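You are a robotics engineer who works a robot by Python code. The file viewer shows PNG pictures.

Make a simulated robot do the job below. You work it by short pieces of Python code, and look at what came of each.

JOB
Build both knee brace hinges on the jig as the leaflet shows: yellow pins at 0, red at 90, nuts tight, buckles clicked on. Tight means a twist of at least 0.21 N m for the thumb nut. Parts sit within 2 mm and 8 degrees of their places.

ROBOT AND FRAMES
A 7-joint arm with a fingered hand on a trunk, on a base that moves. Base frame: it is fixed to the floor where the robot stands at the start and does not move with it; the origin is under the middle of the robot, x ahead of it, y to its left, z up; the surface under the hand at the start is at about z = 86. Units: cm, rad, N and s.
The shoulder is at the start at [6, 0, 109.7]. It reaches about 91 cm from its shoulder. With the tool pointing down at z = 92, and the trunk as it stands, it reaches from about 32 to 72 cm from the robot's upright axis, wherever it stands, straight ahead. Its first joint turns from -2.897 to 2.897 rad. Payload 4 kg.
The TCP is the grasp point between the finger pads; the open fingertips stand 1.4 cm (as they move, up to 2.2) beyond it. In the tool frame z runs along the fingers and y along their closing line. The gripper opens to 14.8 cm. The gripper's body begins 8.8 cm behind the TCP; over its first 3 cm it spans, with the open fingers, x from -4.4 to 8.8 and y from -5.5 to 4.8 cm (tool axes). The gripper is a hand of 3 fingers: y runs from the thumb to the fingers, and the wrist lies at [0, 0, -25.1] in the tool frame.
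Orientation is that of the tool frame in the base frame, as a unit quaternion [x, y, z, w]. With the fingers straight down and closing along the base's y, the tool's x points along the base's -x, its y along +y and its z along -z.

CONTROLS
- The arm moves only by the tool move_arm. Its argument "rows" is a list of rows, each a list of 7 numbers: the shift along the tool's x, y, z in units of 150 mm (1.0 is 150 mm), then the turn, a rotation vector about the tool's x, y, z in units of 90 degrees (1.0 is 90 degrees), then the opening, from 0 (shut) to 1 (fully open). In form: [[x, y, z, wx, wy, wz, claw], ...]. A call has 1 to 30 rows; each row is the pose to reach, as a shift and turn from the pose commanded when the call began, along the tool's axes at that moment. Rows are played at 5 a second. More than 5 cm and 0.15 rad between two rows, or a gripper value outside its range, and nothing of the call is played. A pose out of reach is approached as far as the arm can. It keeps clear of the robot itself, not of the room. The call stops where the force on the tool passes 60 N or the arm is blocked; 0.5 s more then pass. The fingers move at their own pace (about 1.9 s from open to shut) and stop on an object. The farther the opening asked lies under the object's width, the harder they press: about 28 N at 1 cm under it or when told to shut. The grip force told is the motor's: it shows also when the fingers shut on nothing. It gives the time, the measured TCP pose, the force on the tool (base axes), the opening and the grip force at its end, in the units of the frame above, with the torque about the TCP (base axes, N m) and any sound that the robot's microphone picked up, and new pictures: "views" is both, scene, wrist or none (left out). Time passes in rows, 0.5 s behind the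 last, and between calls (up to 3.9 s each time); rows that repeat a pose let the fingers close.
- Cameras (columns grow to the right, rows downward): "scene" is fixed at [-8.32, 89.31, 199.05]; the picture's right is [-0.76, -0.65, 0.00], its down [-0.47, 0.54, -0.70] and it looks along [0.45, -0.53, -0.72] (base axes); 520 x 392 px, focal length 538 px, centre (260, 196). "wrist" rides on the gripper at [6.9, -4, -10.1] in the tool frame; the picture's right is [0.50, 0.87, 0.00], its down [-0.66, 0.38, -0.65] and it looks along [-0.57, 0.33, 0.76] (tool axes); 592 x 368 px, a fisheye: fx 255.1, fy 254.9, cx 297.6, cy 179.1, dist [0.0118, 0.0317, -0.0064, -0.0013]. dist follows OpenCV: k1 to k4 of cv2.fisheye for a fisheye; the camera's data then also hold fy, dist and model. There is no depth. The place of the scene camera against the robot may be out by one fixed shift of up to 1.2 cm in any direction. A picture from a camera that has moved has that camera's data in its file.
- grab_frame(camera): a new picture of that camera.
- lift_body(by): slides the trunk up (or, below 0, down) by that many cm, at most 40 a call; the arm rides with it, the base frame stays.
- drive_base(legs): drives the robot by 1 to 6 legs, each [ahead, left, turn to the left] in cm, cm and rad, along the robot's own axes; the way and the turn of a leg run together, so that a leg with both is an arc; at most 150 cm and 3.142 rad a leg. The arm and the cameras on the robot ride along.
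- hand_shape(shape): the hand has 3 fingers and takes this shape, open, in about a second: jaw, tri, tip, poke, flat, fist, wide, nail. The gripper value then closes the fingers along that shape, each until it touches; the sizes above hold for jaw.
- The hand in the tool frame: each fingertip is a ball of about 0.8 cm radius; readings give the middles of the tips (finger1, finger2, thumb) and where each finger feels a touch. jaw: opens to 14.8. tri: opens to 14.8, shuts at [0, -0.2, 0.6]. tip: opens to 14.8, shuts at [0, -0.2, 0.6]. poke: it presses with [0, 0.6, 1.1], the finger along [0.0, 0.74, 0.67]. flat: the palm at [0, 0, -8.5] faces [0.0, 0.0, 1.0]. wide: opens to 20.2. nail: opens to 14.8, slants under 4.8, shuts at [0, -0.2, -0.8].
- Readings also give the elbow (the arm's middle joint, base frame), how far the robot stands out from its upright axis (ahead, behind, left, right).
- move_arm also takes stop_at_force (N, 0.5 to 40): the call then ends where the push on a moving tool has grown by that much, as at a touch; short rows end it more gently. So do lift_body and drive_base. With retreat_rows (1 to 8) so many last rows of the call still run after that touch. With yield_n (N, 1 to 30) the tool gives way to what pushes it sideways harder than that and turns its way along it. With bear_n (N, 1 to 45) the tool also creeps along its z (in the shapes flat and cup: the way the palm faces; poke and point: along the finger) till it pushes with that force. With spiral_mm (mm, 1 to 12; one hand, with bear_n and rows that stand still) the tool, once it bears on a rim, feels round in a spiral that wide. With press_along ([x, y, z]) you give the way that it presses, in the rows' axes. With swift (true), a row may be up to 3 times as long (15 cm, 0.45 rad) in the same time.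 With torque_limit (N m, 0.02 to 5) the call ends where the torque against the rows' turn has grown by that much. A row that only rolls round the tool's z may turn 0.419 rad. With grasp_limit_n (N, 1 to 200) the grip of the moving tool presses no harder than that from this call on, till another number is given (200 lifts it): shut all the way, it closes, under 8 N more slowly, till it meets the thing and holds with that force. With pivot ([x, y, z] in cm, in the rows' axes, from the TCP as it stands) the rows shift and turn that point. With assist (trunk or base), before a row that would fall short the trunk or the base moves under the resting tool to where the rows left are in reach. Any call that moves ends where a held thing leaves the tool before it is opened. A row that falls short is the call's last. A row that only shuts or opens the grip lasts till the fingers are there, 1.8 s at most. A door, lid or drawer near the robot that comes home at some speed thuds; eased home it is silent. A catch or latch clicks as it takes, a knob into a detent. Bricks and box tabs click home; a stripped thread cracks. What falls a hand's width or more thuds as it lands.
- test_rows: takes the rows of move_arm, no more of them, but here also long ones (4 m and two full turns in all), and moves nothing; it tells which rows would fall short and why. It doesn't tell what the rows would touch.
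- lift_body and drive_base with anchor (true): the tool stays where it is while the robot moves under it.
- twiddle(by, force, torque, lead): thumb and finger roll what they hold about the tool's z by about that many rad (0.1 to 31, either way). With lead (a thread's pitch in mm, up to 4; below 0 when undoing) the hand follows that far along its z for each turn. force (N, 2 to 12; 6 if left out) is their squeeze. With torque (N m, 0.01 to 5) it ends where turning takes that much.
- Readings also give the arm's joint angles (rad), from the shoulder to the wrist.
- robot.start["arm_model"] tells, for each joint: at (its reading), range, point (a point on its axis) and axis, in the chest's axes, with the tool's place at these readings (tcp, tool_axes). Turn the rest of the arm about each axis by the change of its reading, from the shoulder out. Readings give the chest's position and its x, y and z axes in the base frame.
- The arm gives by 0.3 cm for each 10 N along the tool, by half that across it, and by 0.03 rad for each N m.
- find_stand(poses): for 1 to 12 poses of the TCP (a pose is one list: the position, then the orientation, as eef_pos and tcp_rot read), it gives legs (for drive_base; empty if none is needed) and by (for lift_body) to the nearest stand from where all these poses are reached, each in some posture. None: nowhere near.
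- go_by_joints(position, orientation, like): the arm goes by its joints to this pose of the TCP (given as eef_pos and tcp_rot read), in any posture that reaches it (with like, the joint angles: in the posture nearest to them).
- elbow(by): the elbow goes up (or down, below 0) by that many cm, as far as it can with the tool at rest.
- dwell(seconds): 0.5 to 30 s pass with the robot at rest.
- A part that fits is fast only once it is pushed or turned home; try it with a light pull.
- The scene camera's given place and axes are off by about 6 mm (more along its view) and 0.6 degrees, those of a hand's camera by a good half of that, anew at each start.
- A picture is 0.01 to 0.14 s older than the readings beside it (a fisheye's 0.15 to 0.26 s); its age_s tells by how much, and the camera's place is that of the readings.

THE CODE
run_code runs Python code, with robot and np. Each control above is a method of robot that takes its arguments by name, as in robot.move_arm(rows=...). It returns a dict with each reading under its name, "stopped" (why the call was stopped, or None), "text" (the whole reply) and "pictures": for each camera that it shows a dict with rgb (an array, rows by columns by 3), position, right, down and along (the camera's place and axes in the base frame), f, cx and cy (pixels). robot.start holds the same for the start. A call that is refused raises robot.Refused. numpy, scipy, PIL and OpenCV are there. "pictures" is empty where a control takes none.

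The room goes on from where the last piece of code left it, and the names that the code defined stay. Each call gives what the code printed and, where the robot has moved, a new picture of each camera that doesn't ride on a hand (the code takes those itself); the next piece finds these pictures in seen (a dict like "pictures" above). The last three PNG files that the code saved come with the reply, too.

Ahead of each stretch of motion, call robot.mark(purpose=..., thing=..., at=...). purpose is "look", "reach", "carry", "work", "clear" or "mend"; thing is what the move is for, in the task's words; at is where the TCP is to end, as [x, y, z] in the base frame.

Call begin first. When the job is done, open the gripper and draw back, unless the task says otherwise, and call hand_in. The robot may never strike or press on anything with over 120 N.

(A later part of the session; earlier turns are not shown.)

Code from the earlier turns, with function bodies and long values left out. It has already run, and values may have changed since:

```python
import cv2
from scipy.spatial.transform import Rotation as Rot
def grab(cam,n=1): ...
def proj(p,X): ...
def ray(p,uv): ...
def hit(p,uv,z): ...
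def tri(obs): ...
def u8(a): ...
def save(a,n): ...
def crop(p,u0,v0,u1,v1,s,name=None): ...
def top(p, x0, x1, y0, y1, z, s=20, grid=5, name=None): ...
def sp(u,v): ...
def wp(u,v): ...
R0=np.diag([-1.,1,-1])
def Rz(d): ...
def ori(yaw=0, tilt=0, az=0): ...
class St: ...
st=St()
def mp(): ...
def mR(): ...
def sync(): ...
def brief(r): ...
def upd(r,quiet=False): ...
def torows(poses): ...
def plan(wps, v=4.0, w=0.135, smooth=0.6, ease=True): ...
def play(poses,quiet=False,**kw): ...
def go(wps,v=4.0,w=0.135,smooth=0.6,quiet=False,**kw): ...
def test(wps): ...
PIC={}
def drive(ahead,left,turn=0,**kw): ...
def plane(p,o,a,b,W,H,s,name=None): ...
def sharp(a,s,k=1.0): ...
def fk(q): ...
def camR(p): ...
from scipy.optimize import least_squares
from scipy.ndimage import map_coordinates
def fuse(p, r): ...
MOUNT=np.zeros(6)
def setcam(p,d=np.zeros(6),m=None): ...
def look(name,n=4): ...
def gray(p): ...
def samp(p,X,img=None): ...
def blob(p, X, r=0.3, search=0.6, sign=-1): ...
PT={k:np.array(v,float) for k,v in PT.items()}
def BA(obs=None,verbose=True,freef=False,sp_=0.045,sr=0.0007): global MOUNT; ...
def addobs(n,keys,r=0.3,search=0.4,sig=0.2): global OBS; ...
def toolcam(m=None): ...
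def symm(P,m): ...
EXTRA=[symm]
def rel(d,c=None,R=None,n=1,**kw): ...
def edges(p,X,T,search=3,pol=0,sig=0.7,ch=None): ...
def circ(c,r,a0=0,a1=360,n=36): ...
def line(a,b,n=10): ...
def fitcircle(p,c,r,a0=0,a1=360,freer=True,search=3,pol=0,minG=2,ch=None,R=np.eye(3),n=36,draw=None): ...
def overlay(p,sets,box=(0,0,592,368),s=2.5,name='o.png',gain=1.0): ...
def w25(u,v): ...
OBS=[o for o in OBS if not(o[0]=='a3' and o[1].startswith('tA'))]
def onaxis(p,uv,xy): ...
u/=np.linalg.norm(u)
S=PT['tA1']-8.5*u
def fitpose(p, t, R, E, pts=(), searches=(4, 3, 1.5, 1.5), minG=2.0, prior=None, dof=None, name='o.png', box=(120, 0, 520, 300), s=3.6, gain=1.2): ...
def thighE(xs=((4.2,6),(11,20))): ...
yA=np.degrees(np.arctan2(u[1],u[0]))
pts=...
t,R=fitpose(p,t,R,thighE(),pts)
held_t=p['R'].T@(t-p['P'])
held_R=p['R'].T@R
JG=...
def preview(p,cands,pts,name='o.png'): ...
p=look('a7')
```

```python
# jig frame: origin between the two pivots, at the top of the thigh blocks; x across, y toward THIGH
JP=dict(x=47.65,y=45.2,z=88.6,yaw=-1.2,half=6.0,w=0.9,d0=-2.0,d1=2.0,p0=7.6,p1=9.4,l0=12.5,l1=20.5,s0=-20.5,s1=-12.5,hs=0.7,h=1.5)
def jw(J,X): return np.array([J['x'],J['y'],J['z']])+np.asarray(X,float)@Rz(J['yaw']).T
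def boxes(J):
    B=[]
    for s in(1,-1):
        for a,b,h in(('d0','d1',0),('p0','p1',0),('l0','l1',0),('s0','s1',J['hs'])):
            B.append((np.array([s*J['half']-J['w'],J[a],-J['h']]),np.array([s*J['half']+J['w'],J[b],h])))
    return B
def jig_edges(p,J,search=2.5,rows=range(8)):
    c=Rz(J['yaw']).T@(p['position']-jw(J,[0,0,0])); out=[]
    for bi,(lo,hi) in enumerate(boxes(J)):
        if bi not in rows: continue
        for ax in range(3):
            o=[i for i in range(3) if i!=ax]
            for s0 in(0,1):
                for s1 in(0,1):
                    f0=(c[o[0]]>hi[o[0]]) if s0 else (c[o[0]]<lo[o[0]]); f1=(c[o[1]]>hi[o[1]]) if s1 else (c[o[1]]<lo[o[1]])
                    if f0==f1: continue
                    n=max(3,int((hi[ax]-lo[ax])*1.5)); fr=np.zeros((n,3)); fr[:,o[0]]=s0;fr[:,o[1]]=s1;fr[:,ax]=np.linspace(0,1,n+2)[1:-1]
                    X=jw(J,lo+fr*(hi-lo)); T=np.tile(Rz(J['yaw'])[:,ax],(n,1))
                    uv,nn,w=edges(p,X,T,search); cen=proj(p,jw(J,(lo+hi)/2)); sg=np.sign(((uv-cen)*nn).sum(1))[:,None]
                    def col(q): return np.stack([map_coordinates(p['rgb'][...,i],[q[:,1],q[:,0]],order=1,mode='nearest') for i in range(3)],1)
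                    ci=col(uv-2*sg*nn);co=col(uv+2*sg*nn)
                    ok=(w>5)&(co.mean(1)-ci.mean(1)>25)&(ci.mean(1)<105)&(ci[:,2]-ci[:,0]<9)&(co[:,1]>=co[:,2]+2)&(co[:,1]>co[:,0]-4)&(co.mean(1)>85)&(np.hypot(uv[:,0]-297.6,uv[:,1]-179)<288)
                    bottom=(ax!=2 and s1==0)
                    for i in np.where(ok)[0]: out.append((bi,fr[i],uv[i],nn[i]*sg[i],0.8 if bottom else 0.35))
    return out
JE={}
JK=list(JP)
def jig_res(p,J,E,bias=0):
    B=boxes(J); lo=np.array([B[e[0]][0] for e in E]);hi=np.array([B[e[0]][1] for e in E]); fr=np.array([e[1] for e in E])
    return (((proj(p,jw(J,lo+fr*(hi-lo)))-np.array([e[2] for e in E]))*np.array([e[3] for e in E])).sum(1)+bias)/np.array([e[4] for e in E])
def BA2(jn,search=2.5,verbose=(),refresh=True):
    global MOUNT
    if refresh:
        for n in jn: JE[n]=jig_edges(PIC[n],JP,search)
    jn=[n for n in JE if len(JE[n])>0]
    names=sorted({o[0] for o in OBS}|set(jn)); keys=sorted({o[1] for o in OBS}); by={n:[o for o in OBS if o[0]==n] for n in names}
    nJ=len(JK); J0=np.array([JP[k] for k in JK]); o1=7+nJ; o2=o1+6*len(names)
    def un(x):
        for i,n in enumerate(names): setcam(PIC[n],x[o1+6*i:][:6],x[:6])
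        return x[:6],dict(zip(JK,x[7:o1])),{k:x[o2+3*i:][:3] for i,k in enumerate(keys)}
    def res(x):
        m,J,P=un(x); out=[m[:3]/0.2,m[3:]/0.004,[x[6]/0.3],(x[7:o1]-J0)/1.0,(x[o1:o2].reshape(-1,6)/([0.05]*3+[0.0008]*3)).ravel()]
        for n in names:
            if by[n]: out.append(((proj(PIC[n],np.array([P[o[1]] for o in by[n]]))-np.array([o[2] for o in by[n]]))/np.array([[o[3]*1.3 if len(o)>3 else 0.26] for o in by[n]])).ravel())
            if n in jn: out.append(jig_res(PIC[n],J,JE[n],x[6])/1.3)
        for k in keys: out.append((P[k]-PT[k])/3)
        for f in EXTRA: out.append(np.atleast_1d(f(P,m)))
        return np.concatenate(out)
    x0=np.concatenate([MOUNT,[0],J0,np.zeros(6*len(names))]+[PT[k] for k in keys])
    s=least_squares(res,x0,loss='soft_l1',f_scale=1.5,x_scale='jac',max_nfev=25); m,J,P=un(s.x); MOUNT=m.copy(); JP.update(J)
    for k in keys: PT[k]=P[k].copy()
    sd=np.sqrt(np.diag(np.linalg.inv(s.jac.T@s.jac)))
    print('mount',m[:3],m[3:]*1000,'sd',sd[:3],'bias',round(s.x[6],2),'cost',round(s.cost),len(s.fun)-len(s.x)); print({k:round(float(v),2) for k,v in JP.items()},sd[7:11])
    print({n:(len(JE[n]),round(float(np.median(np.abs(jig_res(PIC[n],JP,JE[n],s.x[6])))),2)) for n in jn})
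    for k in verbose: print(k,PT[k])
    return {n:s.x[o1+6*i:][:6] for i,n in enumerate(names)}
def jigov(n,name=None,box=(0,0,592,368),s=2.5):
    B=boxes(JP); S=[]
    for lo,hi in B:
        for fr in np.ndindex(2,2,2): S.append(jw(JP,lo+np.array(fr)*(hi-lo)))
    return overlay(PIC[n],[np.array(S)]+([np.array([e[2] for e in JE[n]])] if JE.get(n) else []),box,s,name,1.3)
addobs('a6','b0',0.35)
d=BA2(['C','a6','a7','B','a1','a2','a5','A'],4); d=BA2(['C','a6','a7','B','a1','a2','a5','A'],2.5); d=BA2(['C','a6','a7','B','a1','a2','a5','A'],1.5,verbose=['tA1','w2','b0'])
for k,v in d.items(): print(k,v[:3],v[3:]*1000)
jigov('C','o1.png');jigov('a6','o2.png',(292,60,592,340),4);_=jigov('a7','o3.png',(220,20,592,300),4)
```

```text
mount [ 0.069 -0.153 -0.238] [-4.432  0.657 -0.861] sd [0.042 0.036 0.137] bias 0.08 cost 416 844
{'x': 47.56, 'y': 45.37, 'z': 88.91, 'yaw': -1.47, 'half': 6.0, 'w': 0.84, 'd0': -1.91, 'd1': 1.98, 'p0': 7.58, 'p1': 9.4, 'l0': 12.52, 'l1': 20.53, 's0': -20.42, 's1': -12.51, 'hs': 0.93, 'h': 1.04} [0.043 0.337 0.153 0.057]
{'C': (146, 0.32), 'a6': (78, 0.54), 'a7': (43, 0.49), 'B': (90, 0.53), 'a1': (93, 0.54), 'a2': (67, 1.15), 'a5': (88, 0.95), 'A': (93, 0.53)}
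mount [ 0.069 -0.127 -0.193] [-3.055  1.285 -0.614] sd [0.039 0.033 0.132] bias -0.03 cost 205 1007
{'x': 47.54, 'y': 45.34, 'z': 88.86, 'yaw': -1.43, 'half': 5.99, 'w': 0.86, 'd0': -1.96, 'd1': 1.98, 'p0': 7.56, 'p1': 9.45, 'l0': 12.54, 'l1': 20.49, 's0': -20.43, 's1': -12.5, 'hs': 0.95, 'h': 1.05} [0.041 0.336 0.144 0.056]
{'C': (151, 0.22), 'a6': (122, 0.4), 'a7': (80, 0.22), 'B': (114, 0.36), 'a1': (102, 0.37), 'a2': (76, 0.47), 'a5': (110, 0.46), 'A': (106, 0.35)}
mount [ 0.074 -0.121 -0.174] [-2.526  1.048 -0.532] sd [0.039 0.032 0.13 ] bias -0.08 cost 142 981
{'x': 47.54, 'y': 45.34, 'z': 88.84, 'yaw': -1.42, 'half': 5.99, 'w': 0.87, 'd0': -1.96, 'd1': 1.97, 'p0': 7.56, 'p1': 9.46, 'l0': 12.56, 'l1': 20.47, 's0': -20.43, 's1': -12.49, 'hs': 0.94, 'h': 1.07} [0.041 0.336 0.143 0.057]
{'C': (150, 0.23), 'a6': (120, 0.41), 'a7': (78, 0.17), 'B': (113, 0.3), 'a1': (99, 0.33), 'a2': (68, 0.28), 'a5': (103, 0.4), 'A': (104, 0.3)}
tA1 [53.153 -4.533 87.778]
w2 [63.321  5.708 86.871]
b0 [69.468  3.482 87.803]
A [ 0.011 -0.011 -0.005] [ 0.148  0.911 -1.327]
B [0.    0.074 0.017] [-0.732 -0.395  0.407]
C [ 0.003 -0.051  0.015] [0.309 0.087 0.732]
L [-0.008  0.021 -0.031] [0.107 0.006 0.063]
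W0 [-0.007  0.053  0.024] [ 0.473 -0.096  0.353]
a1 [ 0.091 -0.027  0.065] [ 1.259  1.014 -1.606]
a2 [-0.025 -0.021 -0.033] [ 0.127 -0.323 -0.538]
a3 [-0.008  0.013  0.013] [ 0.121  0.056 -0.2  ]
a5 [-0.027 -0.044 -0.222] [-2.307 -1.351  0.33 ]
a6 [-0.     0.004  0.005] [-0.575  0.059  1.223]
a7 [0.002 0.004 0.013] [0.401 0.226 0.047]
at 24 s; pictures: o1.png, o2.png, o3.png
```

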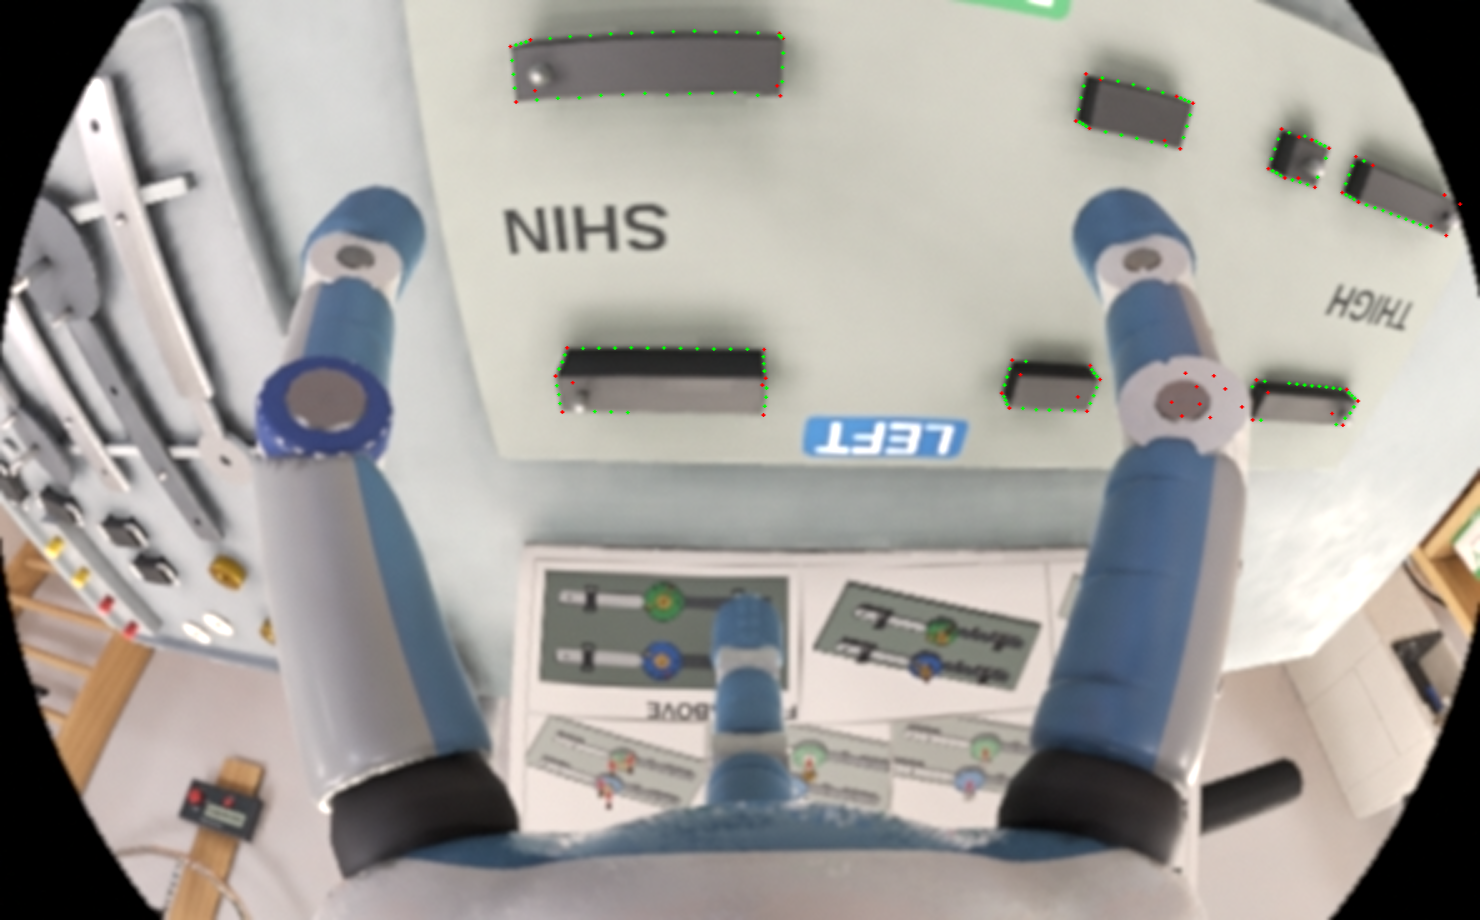

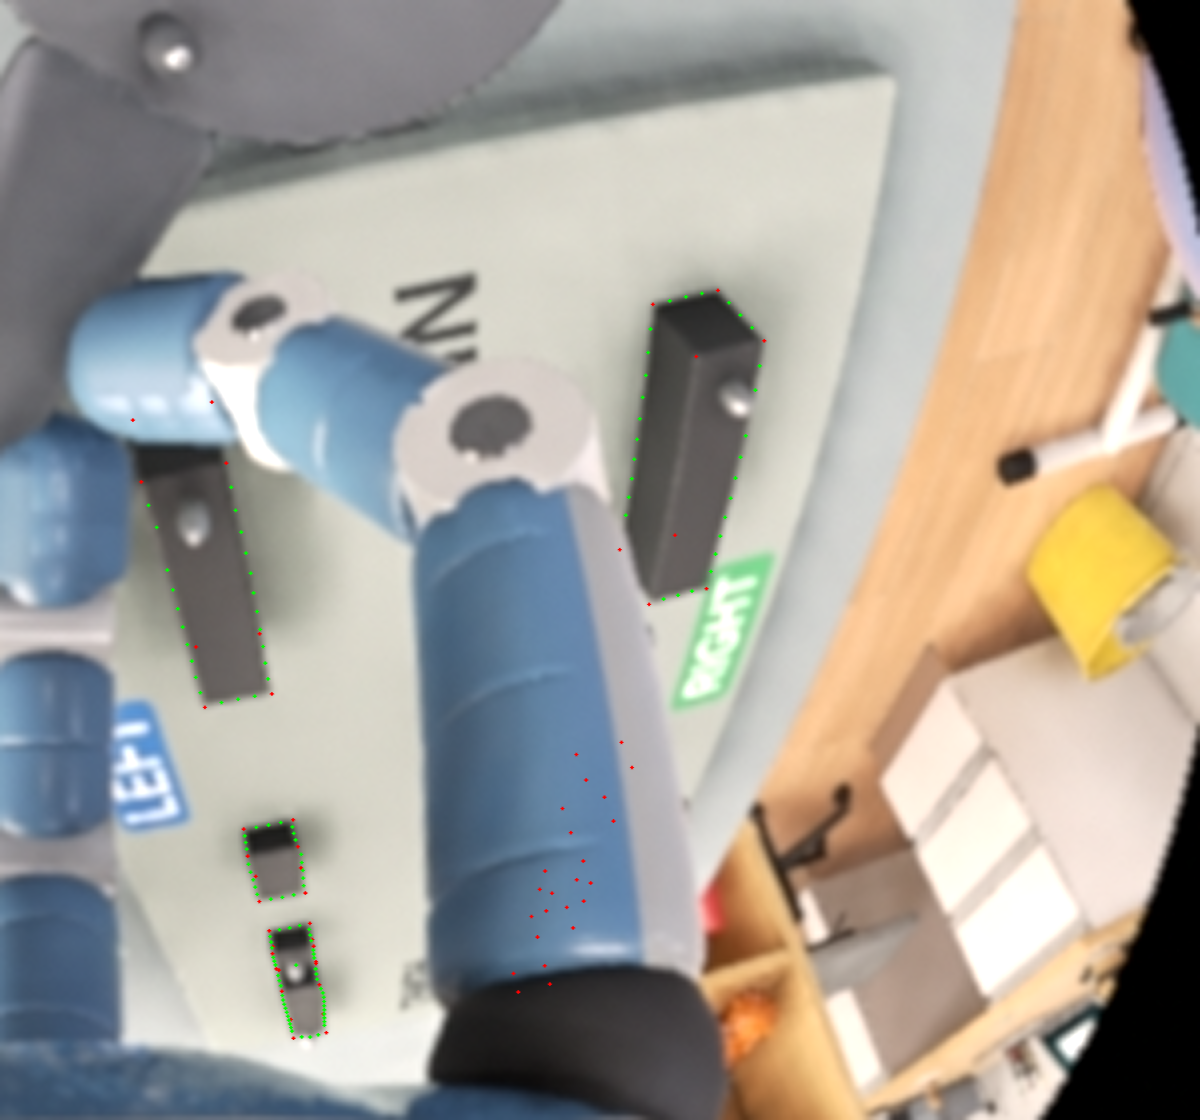

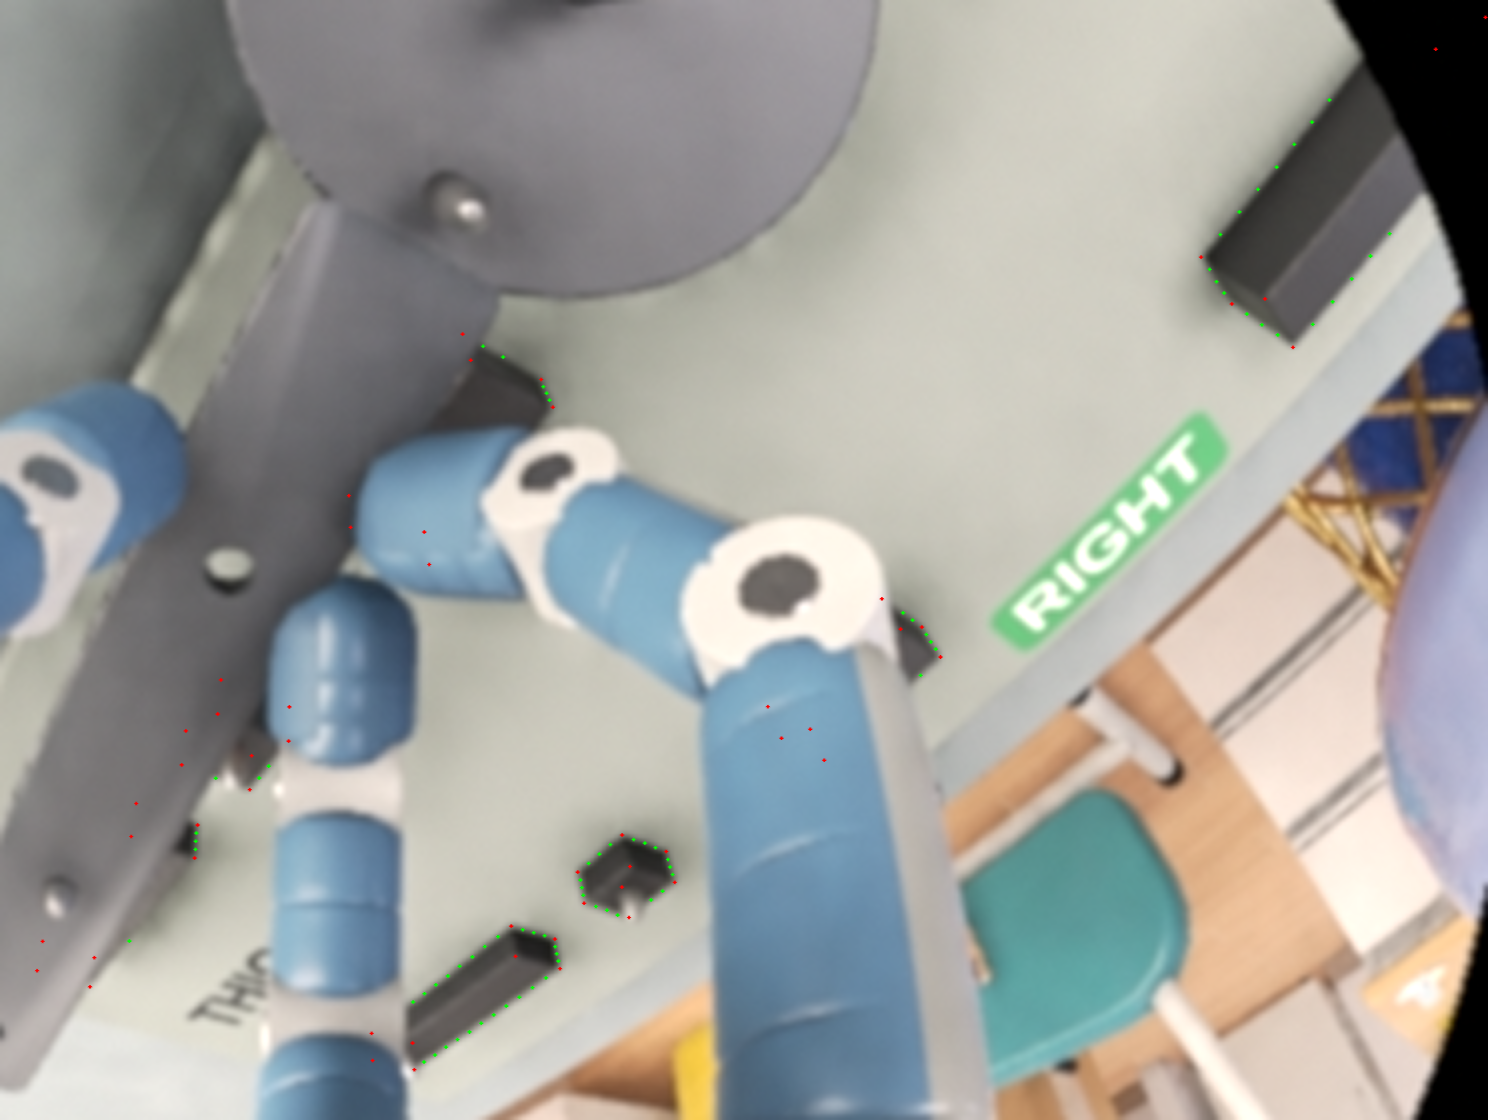

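```python
p=PIC['a7']
pts=[((0,0,2.8),w25(971,18),0.5),((3,0,1.4),w25(842,181),1.0),((8.5,0,0),w25(692,406),0.4),((19.5,0,0),w25(542,693),0.3)]
t,R=fitpose(p,p['P']+p['R']@held_t,p['R']@held_R,[],pts,searches=(1,),name=None)
t,R=fitpose(p,t,R,thighE(),pts,searches=(2.5,1.5,1.5))
held_t=p['R'].T@(t-p['P']); held_R=p['R'].T@R
def Ry(d): return Rot.from_euler('y',d,degrees=True).as_matrix()
def Rx(d): return Rot.from_euler('x',d,degrees=True).as_matrix()
def hand_for(part_pt,world_pt,Rpart):
    Rh=Rpart@held_R.T; return np.array(world_pt)-Rh@(held_t+held_R@np.array(part_pt)),Rh
Rb=Rz(90+JP['yaw'])
Ph,Rh=hand_for((8.5,0,-0.4),jw(JP,(6,8.5,1.6)),Rb@Ry(-0.5))
print(Ph,Rot.from_matrix(Rh@R0.T).as_euler('ZYX',degrees=True), st.p-p['P'])
test([(Ph,Rh,None)])
```

```text
fit t [57.244 37.237 92.232] ypr [89.579 -9.813  0.249] med 0.03 sd [0.043 0.018 0.07  0.004 0.017 0.002]
fit t [57.213 37.222 92.342] ypr [89.485 -9.549  2.312] med 0.58 sd [0.012 0.01  0.025 0.001 0.003 0.001]
[52.7   53.31  91.116] [86.615  8.672 -2.585] [ 0.046 -0.169  0.001]
4 every row is in reach
fingertips at the last pose, as now bent (base frame): [[51.9, 52.0, 91.0], [51.9, 54.0, 90.7], [55.5, 53.1, 90.6]]
at 24 s; pictures: scene, o.png
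```

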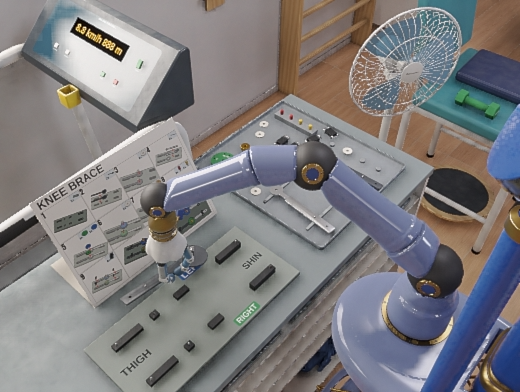

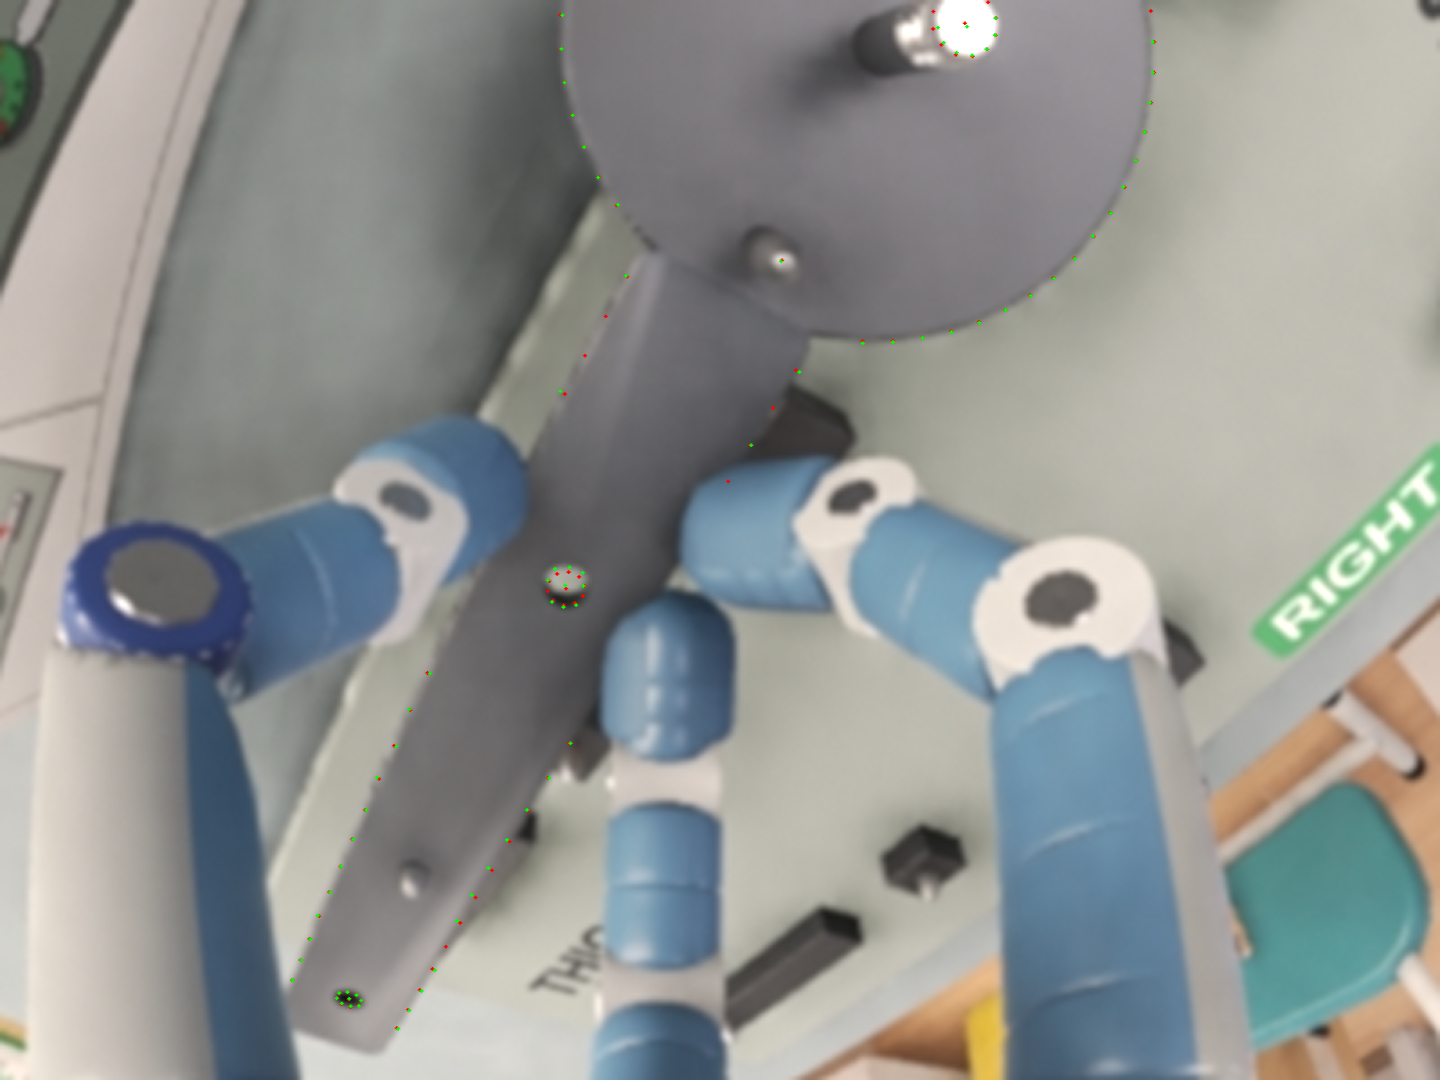

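```python
def gos(wps,hold=1,**kw):
    pk={k:kw.pop(k) for k in('v','w','smooth') if k in kw}
    ps=plan(wps,**pk); return play(ps+[ps[-1]]*hold,**kw)
def register(n,search=2.5,extra=None,verbose=True):
    # correct this picture's pose on the jig's blocks
    p=PIC[n]; x=np.zeros(6)
    for se in(search,1.5):
        E=jig_edges(p,JP,se)
        def f(x):
            setcam(p,x); o=[x/([0.07]*3+[0.001]*3)]
            if E: o.append(jig_res(p,JP,E,-0.08)/1.3)
            if extra: o.append(extra(p))
            return np.concatenate(o)
        s=least_squares(f,x,loss='cauchy',f_scale=1.5,x_scale='jac'); x=s.x; setcam(p,x)
    JE[n]=E; sd=np.sqrt(np.diag(np.linalg.inv(s.jac.T@s.jac)))
    if verbose: print('reg',n,len(E),x[:3],x[3:]*1000,'sd',sd[:3],'med',round(float(np.median(np.abs(s.fun))),2),'cmd-act',p['cp']-p['P'])
def tj(X): return Rz(JP['yaw']).T@(np.array(X)-jw(JP,[0,0,0]))
robot.mark(purpose='carry',thing='thigh bar over the LEFT pins',at=list(Ph))
gos([(Ph+[0.3,-1,1.2],Rh,None),(Ph,Rh,None,1.5)],v=3,w=0.06)
p=look('a8'); register('a8')
t,R=fitpose(p,p['P']+p['R']@held_t,p['R']@held_R,thighE(),searches=(5,4,2.5,1.5,1.5))
print(tj(t+R@[8.5,0,-0.4]),tj(t+R@[19.5,0,-0.4]),tj(t+R@[-2,0,-0.4]))
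_=jigov('a8','o3.png')
```

```text
clock: 25.1 | eef_pos: [52.58, 53.19, 91.03] | tcp_rot: [-0.686, 0.724, -0.068, -0.04] | wrist_force: [0.0, 0.8, -1.9] | wrist_torque: [0.02, 0.02, 0.0] | grip_width: 2.93 | gripper_force: 15.3 | fingertips: [[1.22, 0.71, 0.32], [-0.71, 0.78, 0.27], [-0.01, -2.78, 0.56]] | touch: [[1.31, 0.19, 0.59], [-0.73, 0.34, 0.36], [0.03, -2.29, 0.62]] | joint angles: [-0.538, 1.03, 0.438, 0.974, -0.527, 1.312, -2.128] | joints allow a turn about the tool's z of: [5.585, -1.047] | robot x, y, heading: [0.02, 16.03, 0.001]
reg a8 55 [0.05  0.058 0.075] [ 0.217  0.073 -0.209] sd [0.021 0.017 0.023] med 0.19 cmd-act [ 0.063 -0.032 -0.026]
fit t [53.475 45.206 90.756] ypr [88.666 -0.613  0.054] med 0.74 sd [0.012 0.009 0.029 0.002 0.003 0.001]
[5.92  8.517 1.604] [ 5.903 19.517  1.722] [ 5.936 -1.982  1.492]
at 25 s; pictures: scene, o.png, o3.png
```

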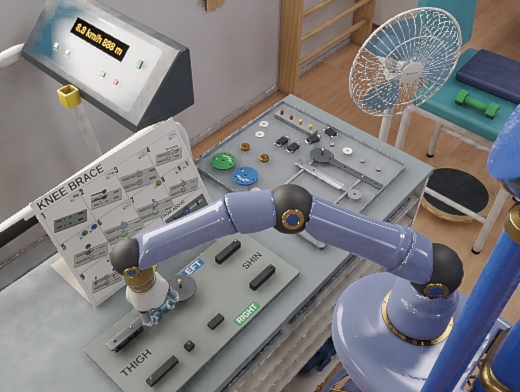

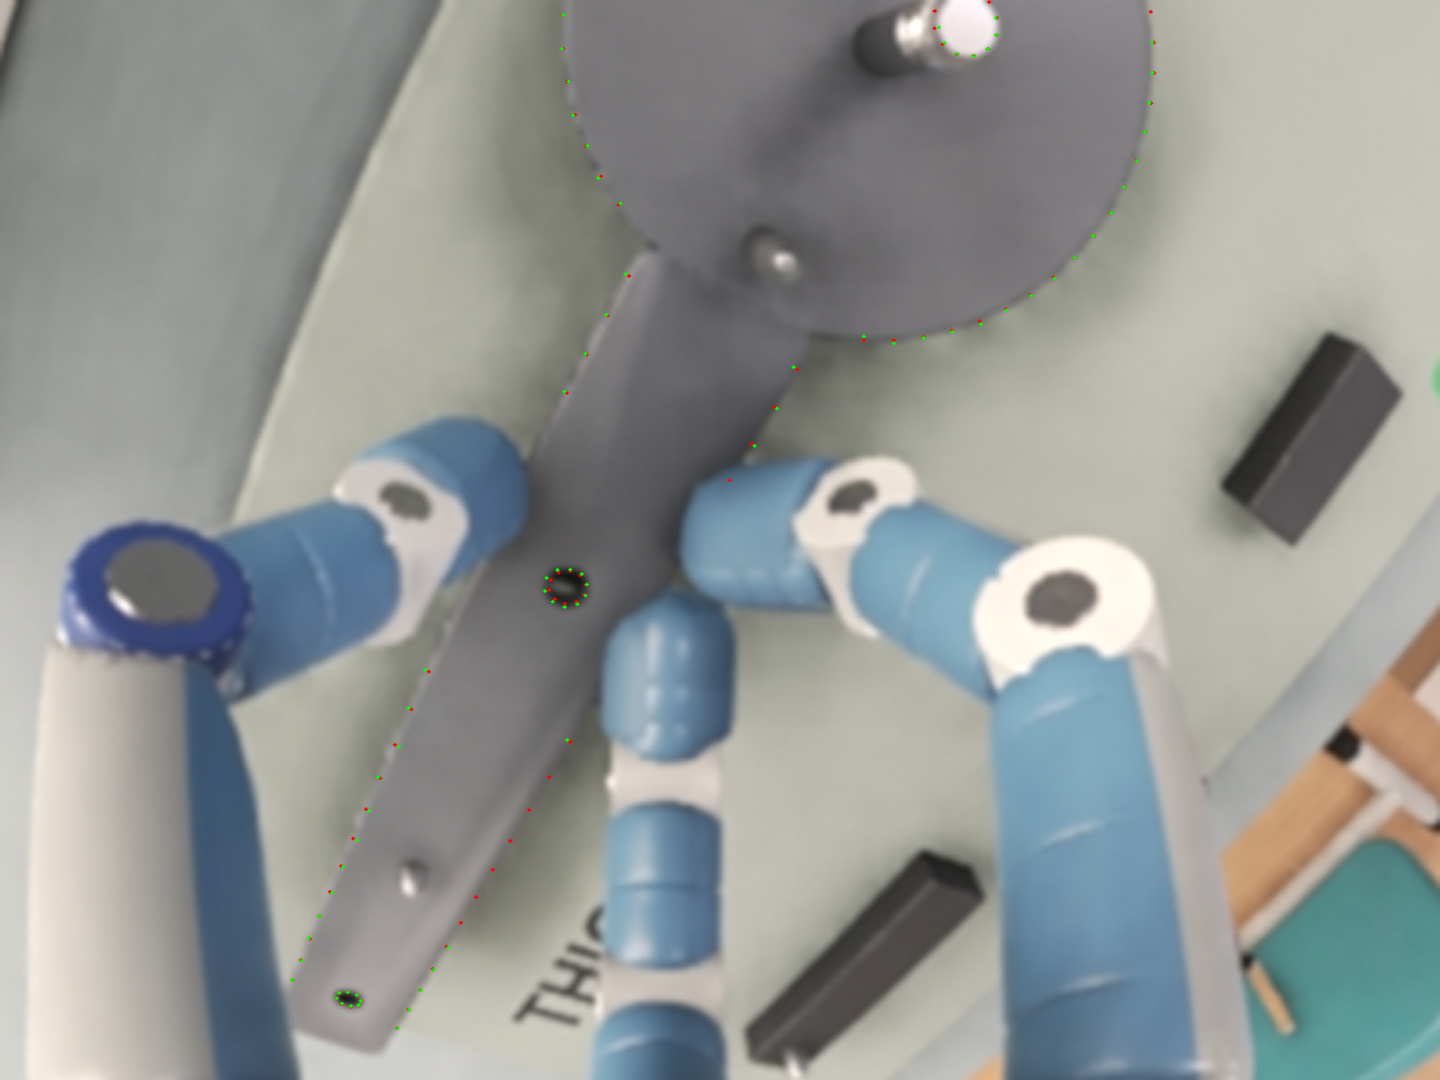

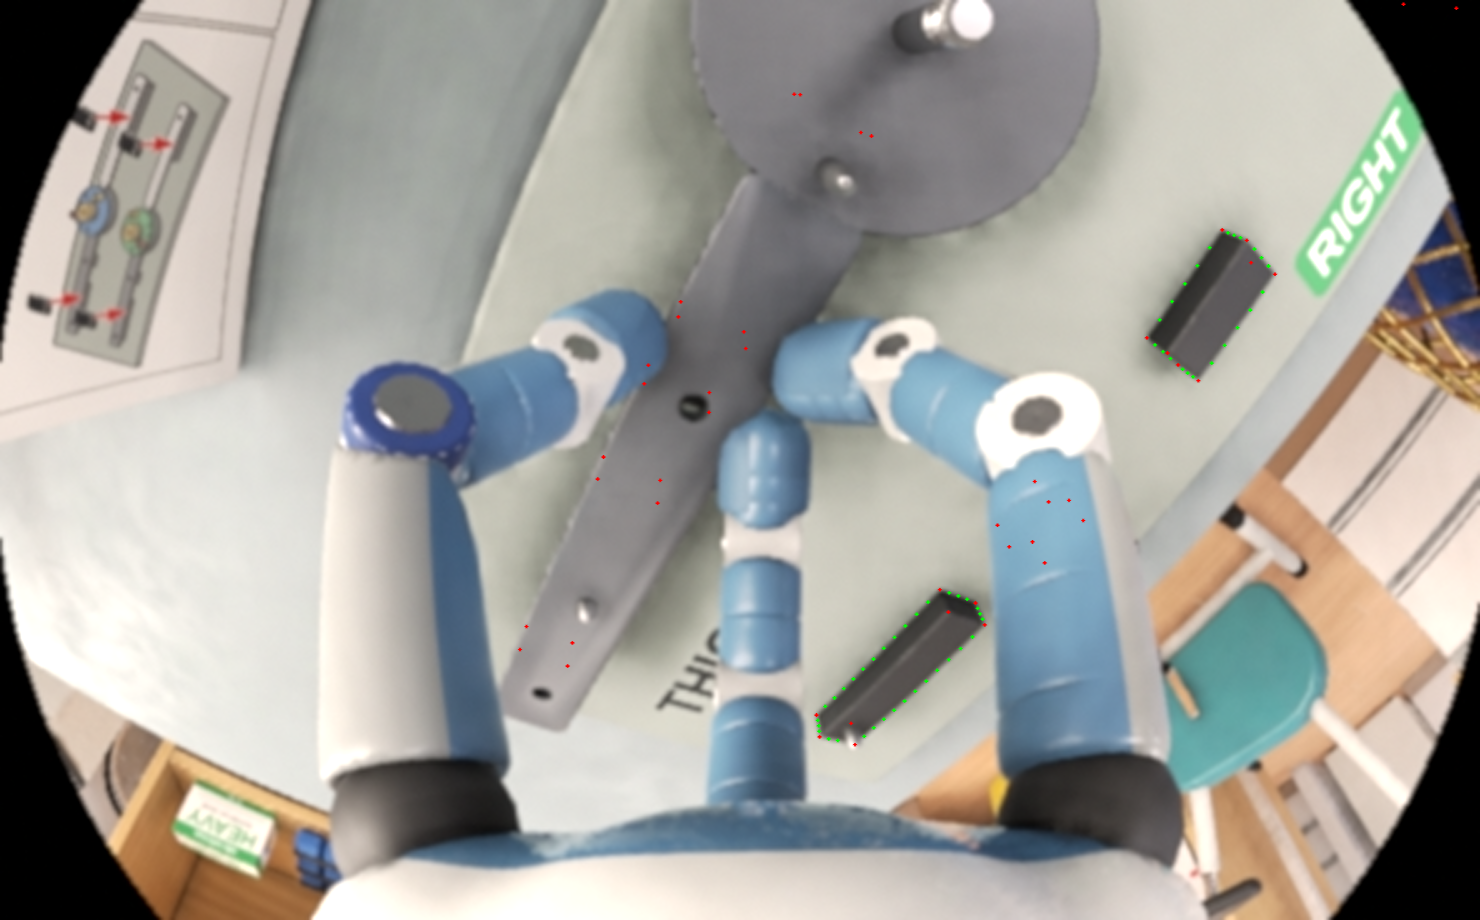

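```python
robot.mark(purpose='carry',thing='thigh bar onto the LEFT pins',at=list(st.p+[0.09,0,-1.6]))
P=st.p+[0.09,-0.015,0]
play([(P+[0,0,-z],st.R,0) for z in(0.3,0.55,0.8,1.05,1.3,1.55,1.75,1.9)],stop_at_force=4)
p=look('a9'); register('a9')
t,R=fitpose(p,p['P']+p['R']@held_t,p['R']@held_R,thighE(),searches=(5,4,2.5,1.5,1.5))
print(tj(t+R@[8.5,0,-0.4]),tj(t+R@[19.5,0,-0.4]),tj(t+R@[-2,0,-0.4]))
```

```text
clock: 27.2 | eef_pos: [52.66, 53.39, 89.69] | tcp_rot: [-0.686, 0.724, -0.068, -0.039] | wrist_force: [-1.9, 0.2, -0.3] | wrist_torque: [0.02, -0.01, -0.01] | grip_width: 2.96 | gripper_force: 14.8 | fingertips: [[1.22, 0.71, 0.32], [-0.69, 0.81, 0.43], [-0.01, -2.78, 0.56]] | touch: [[1.41, 0.28, 0.69], [-0.7, 0.24, 0.46], [-0.07, -2.25, 0.61]] | joint angles: [-0.538, 1.051, 0.433, 0.976, -0.532, 1.29, -2.124] | joints allow a turn about the tool's z of: [5.585, -1.047] | robot x, y, heading: [0.02, 16.03, 0.001] | stopped in row 8: the force on the tool changed by as much as was asked; the commanded pose now lies on the row's line, as far along as the tool got
STOPPED stopped in row 8: the force on the tool changed by as much as was asked; the commanded pose now lies on the row's line, as far along as the tool got
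reg a9 52 [0.072 0.016 0.006] [ 0.6   -0.031  0.127] sd [0.023 0.017 0.022] med 0.19 cmd-act [-0.117  0.042 -0.038]
fit t [53.609 45.222 89.402] ypr [88.393 -0.822 -0.316] med 0.65 sd [0.011 0.008 0.026 0.002 0.004 0.001]
[6.097 8.538 0.281] [ 6.133 19.537  0.439] [ 6.063 -1.961  0.13 ]
at 27 s; pictures: scene, o.png
```

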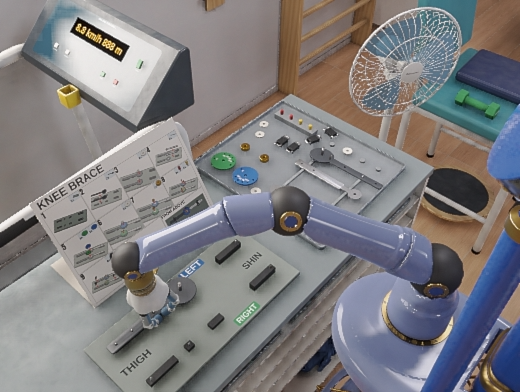

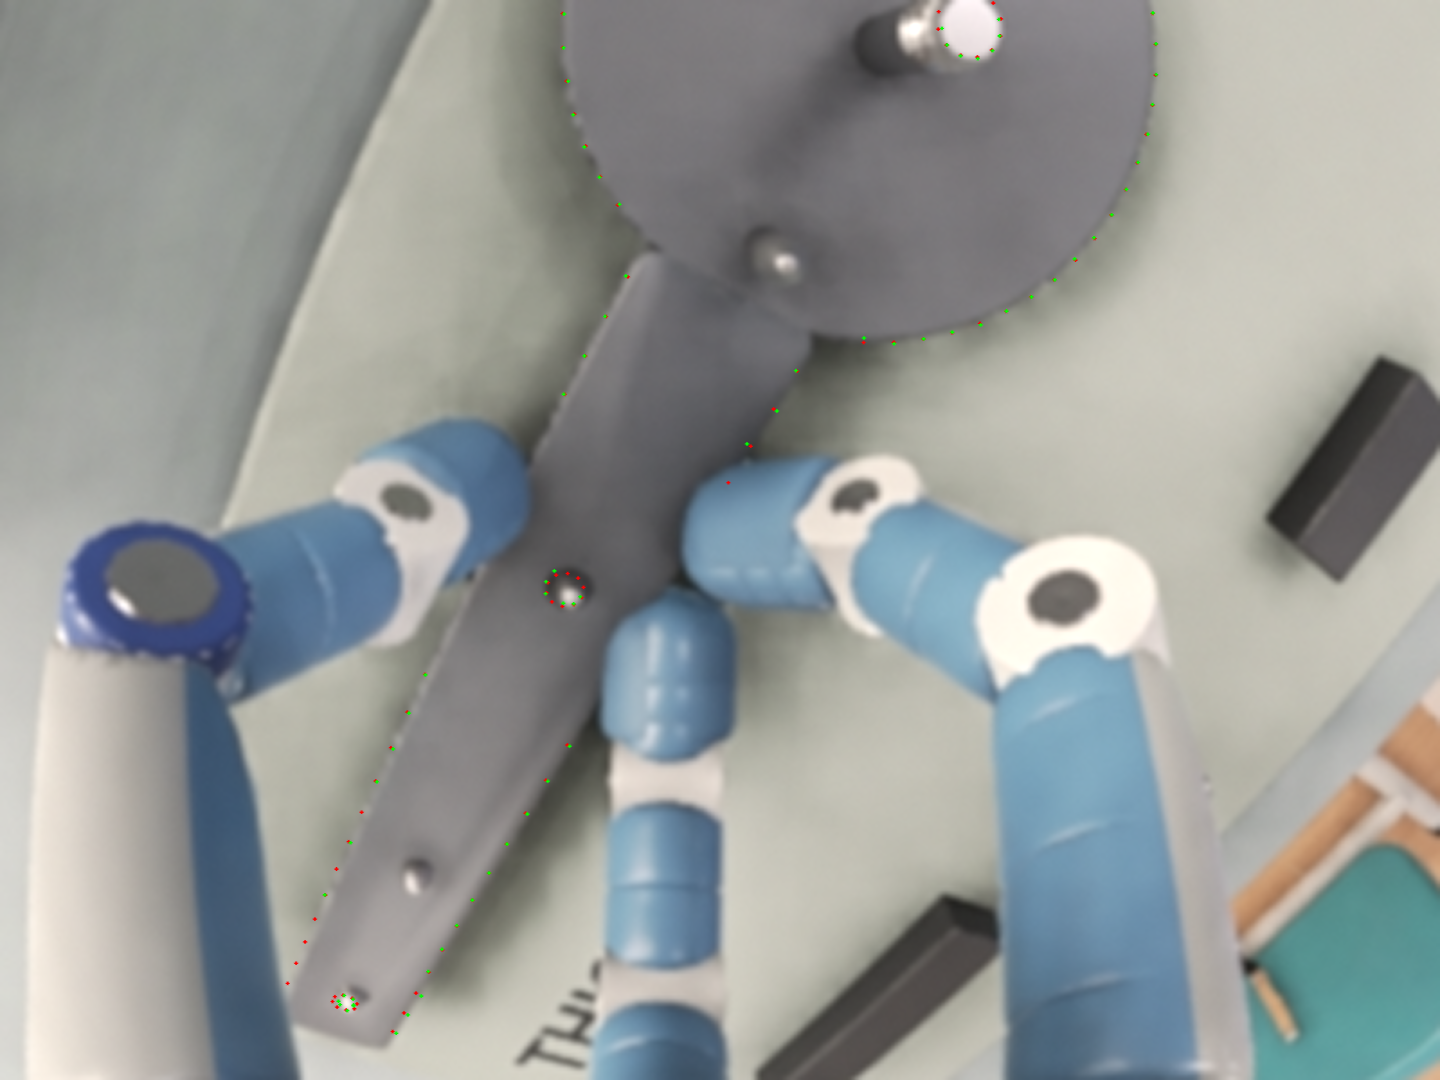

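```python
def press(n=8,rows=4,**kw):
    return play([(st.p,st.R,st.c)]*rows,bear_n=n,press_along=[float(x) for x in st.R.T@[0,0,-1]],**kw)
robot.mark(purpose='work',thing='thigh bar',at=list(st.p+[0,0,-0.2]))
press(7,4)
p=look('a10'); register('a10')
t,R=fitpose(p,t,R,[e for i,e in enumerate(thighE()) if i not in(1,2)],searches=(3,2.5,1.5,1.5))
print(tj(t+R@[8.5,0,-0.4]),tj(t+R@[19.5,0,-0.4]),tj(t+R@[-2,0,-0.4]))
```

```text
clock: 28.1 | eef_pos: [52.68, 53.32, 89.64] | tcp_rot: [-0.685, 0.724, -0.07, -0.039] | wrist_force: [-2.2, -1.0, 6.4] | mean force: [-0.5, -0.57, 4.59] | wrist_torque: [-0.03, -0.03, 0.03] | grip_width: 3.0 | gripper_force: 15.0 | fingertips: [[1.29, 0.66, 0.21], [-0.76, 0.79, 0.3], [-0.01, -2.78, 0.56]] | touch: [[1.25, 0.26, 0.46], [-0.69, 0.32, 0.44], [-0.06, -2.32, 0.6]] | joint angles: [-0.539, 1.054, 0.431, 0.976, -0.534, 1.288, -2.122] | joints allow a turn about the tool's z of: [5.585, -1.047] | robot x, y, heading: [0.02, 16.03, 0.001]
reg a10 52 [0.101 0.05  0.016] [ 1.55 -0.02  0.21] sd [0.024 0.019 0.023] med 0.23 cmd-act [-0.085 -0.033 -0.   ]
fit t [53.612 45.22  89.398] ypr [88.581 -0.574  0.063] med 0.58 sd [0.013 0.009 0.031 0.004 0.004 0.002]
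[6.069 8.535 0.24 ] [ 6.069 19.534  0.35 ] [ 6.069 -1.965  0.135]
at 28 s; pictures: scene, o.png
```

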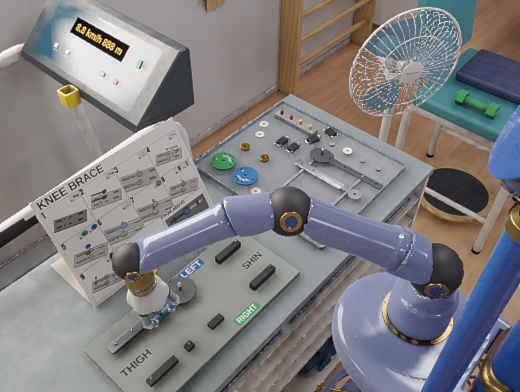

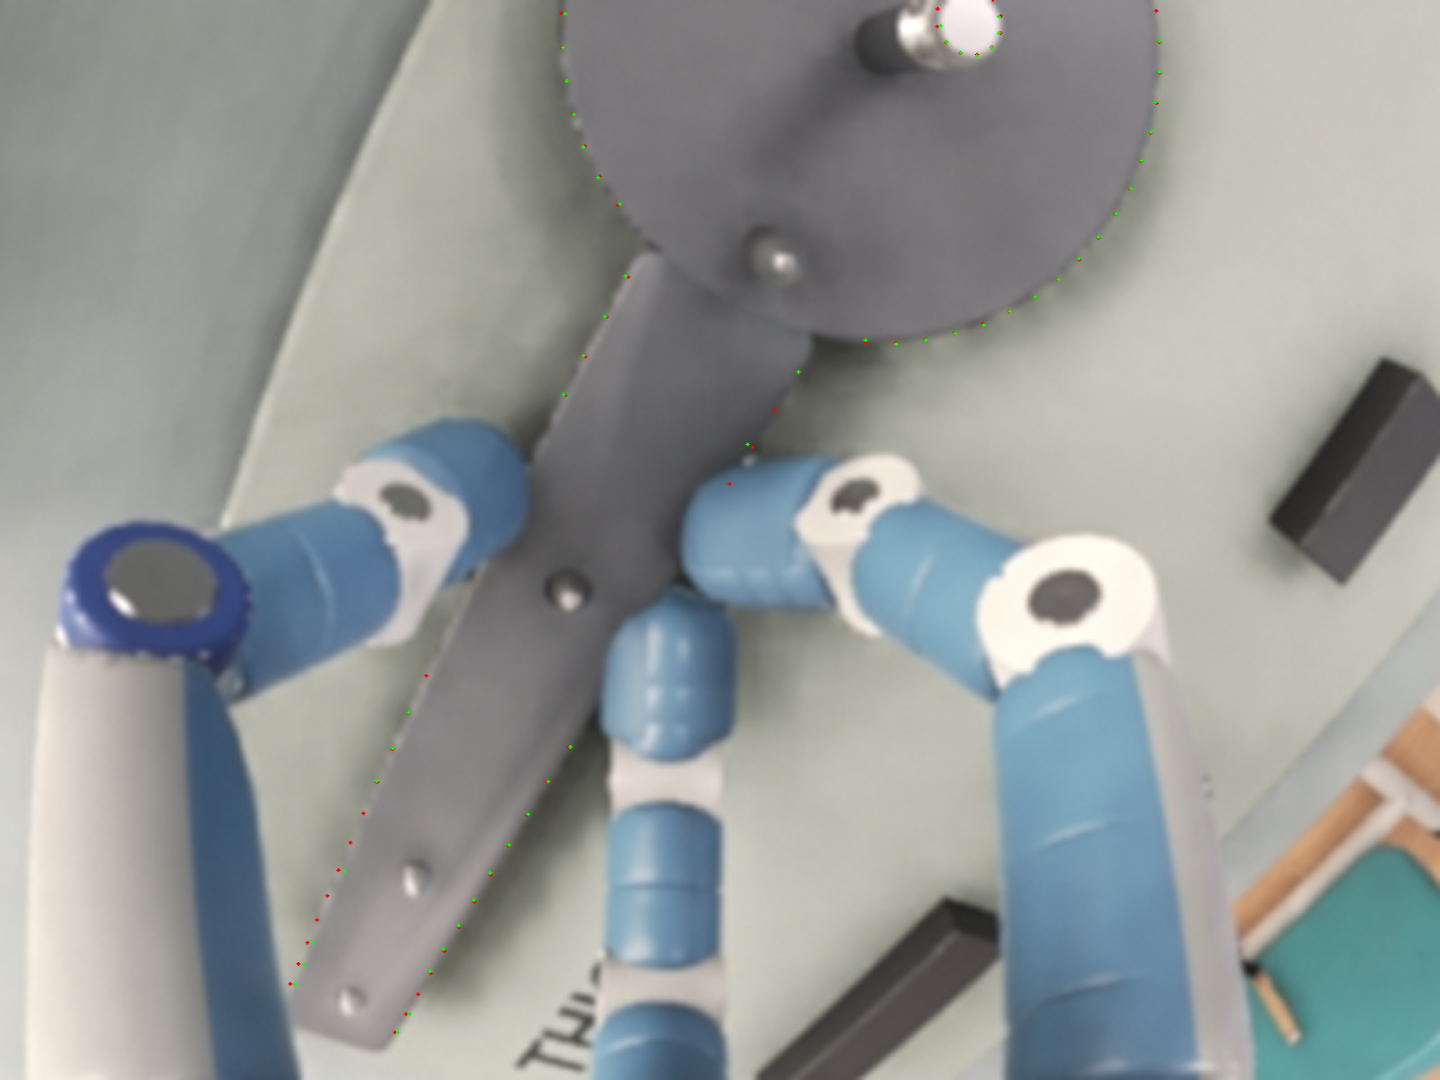

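```python
def fitmulti(names,t,R,Ef,pts=(),searches=(4,2.5,1.5),minG=2.5,dof=None,prior=None):
    # Ef(p,t,R)-> edge list ; pts: (name,X,uv,sigma)
    t=np.array(t,float);R=np.array(R); dof=np.ones(6) if dof is None else np.array(dof,float)
    for se in searches:
        D=[]
        for n in names:
            p=PIC[n]
            for e in Ef(p,t,R):
                X,T,pol,sg=e[:4]; uv,nn,w=edges(p,X@R.T+t,T@R.T,se,pol,ch=e[4] if len(e)>4 else None); ok=w>minG; D.append((p,X[ok],uv[ok],nn[ok],sg))
        def f(x):
            x=x*dof; R2=Rot.from_rotvec(x[3:]).as_matrix()@R;t2=t+x[:3]
            o=[((proj(p,X@R2.T+t2)-uv)*nn).sum(1)/sg for p,X,uv,nn,sg in D]+[(proj(PIC[n],R2@np.array(X)+t2)-uv)/sg for n,X,uv,sg in pts]+[x*1e-2]
            if prior: o.append(np.atleast_1d(prior(t2,R2)))
            return np.concatenate(o)
        so=least_squares(f,np.zeros(6),loss='cauchy',f_scale=1.5); x=so.x*dof; R=Rot.from_rotvec(x[3:]).as_matrix()@R;t=t+x[:3]
    print('fit t',t,'ypr',Rot.from_matrix(R).as_euler('ZYX',degrees=True),'med',round(float(np.median(np.abs(so.fun))),2))
    return t,R
def thighEf(p,t,R,holes=True,xs=((4.5,20.5),)):
    c=R.T@(p['position']-t); X,T=circ((0,0,0),3.87,25,335,50); X[:,2]=np.where(((c-X)[:,:2]*X[:,:2]).sum(1)>0,-0.35,0)
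    E=[(X,T,0,0.5)]
    if holes: E+=[circ((8.5,0,0),0.27,0,360,10)+(0,0.3),circ((19.5,0,0),0.27,0,360,8)+(0,0.3)]
    for a,b in xs:
        for s in(1,-1):
            z=-0.35 if s*c[1]>1.25 else 0; E.append(line((a,1.25*s,z),(b,1.25*s,z),int(b-a+3))+(0,0.6))
    return E
ob={(o[0],o[1]):o[2] for o in OBS}
pts=[('A',(0,0,2.8),w25(498,266),0.7),('a1',(0,0,2.8),w25(154,284),1),('a2',(0,0,2.8),w25(44,385),1.5),('B',(0,0,2.8),w25(148,183),1),('A',(8.5,0,0),ob['A','tB1'],0.2),('W0',(8.5,0,0),ob['W0','tB1'],0.2),('W0',(19.5,0,0),ob['W0','tB2'],0.2)]
tB,RB=fitmulti([],(57.6,-19.4,87.7),Rz(181)@Ry(2),thighEf,pts,searches=(1,))
tB,RB=fitmulti(['W0','A','a1','a2','a5'],tB,RB,thighEf,pts,searches=(2.5,1.5,1.5))
for x in(-3.8,0,3.8,7,8.5,21.3): print(x,tB+RB@[x,0,0])
tA,RA=fitmulti(['A','a1','a2'],S,Rz(yA),thighEf,searches=(2.5,1.5,1.5))
_=overlay(PIC['a2'],[np.vstack([e[0]@RB.T+tB for e in thighEf(PIC['a2'],tB,RB)])],(0,0,200,220),5,'o.png',1.3)
```

```text
fit t [ 57.512 -19.376  87.535] ypr [-179.06     0.654   -7.126] med 0.11
fit t [ 57.534 -19.351  87.519] ypr [-178.879    0.903   -8.572] med 0.64
-3.8 [ 61.333 -19.277  87.579]
0 [ 57.534 -19.351  87.519]
3.8 [ 53.736 -19.426  87.459]
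7 [ 50.537 -19.488  87.409]
8.5 [ 49.037 -19.517  87.385]
21.3 [ 36.241 -19.768  87.183]
fit t [44.643 -4.393 87.796] ypr [-0.902  0.08  -0.198] med 0.98
at 28 s; pictures: o.png
```

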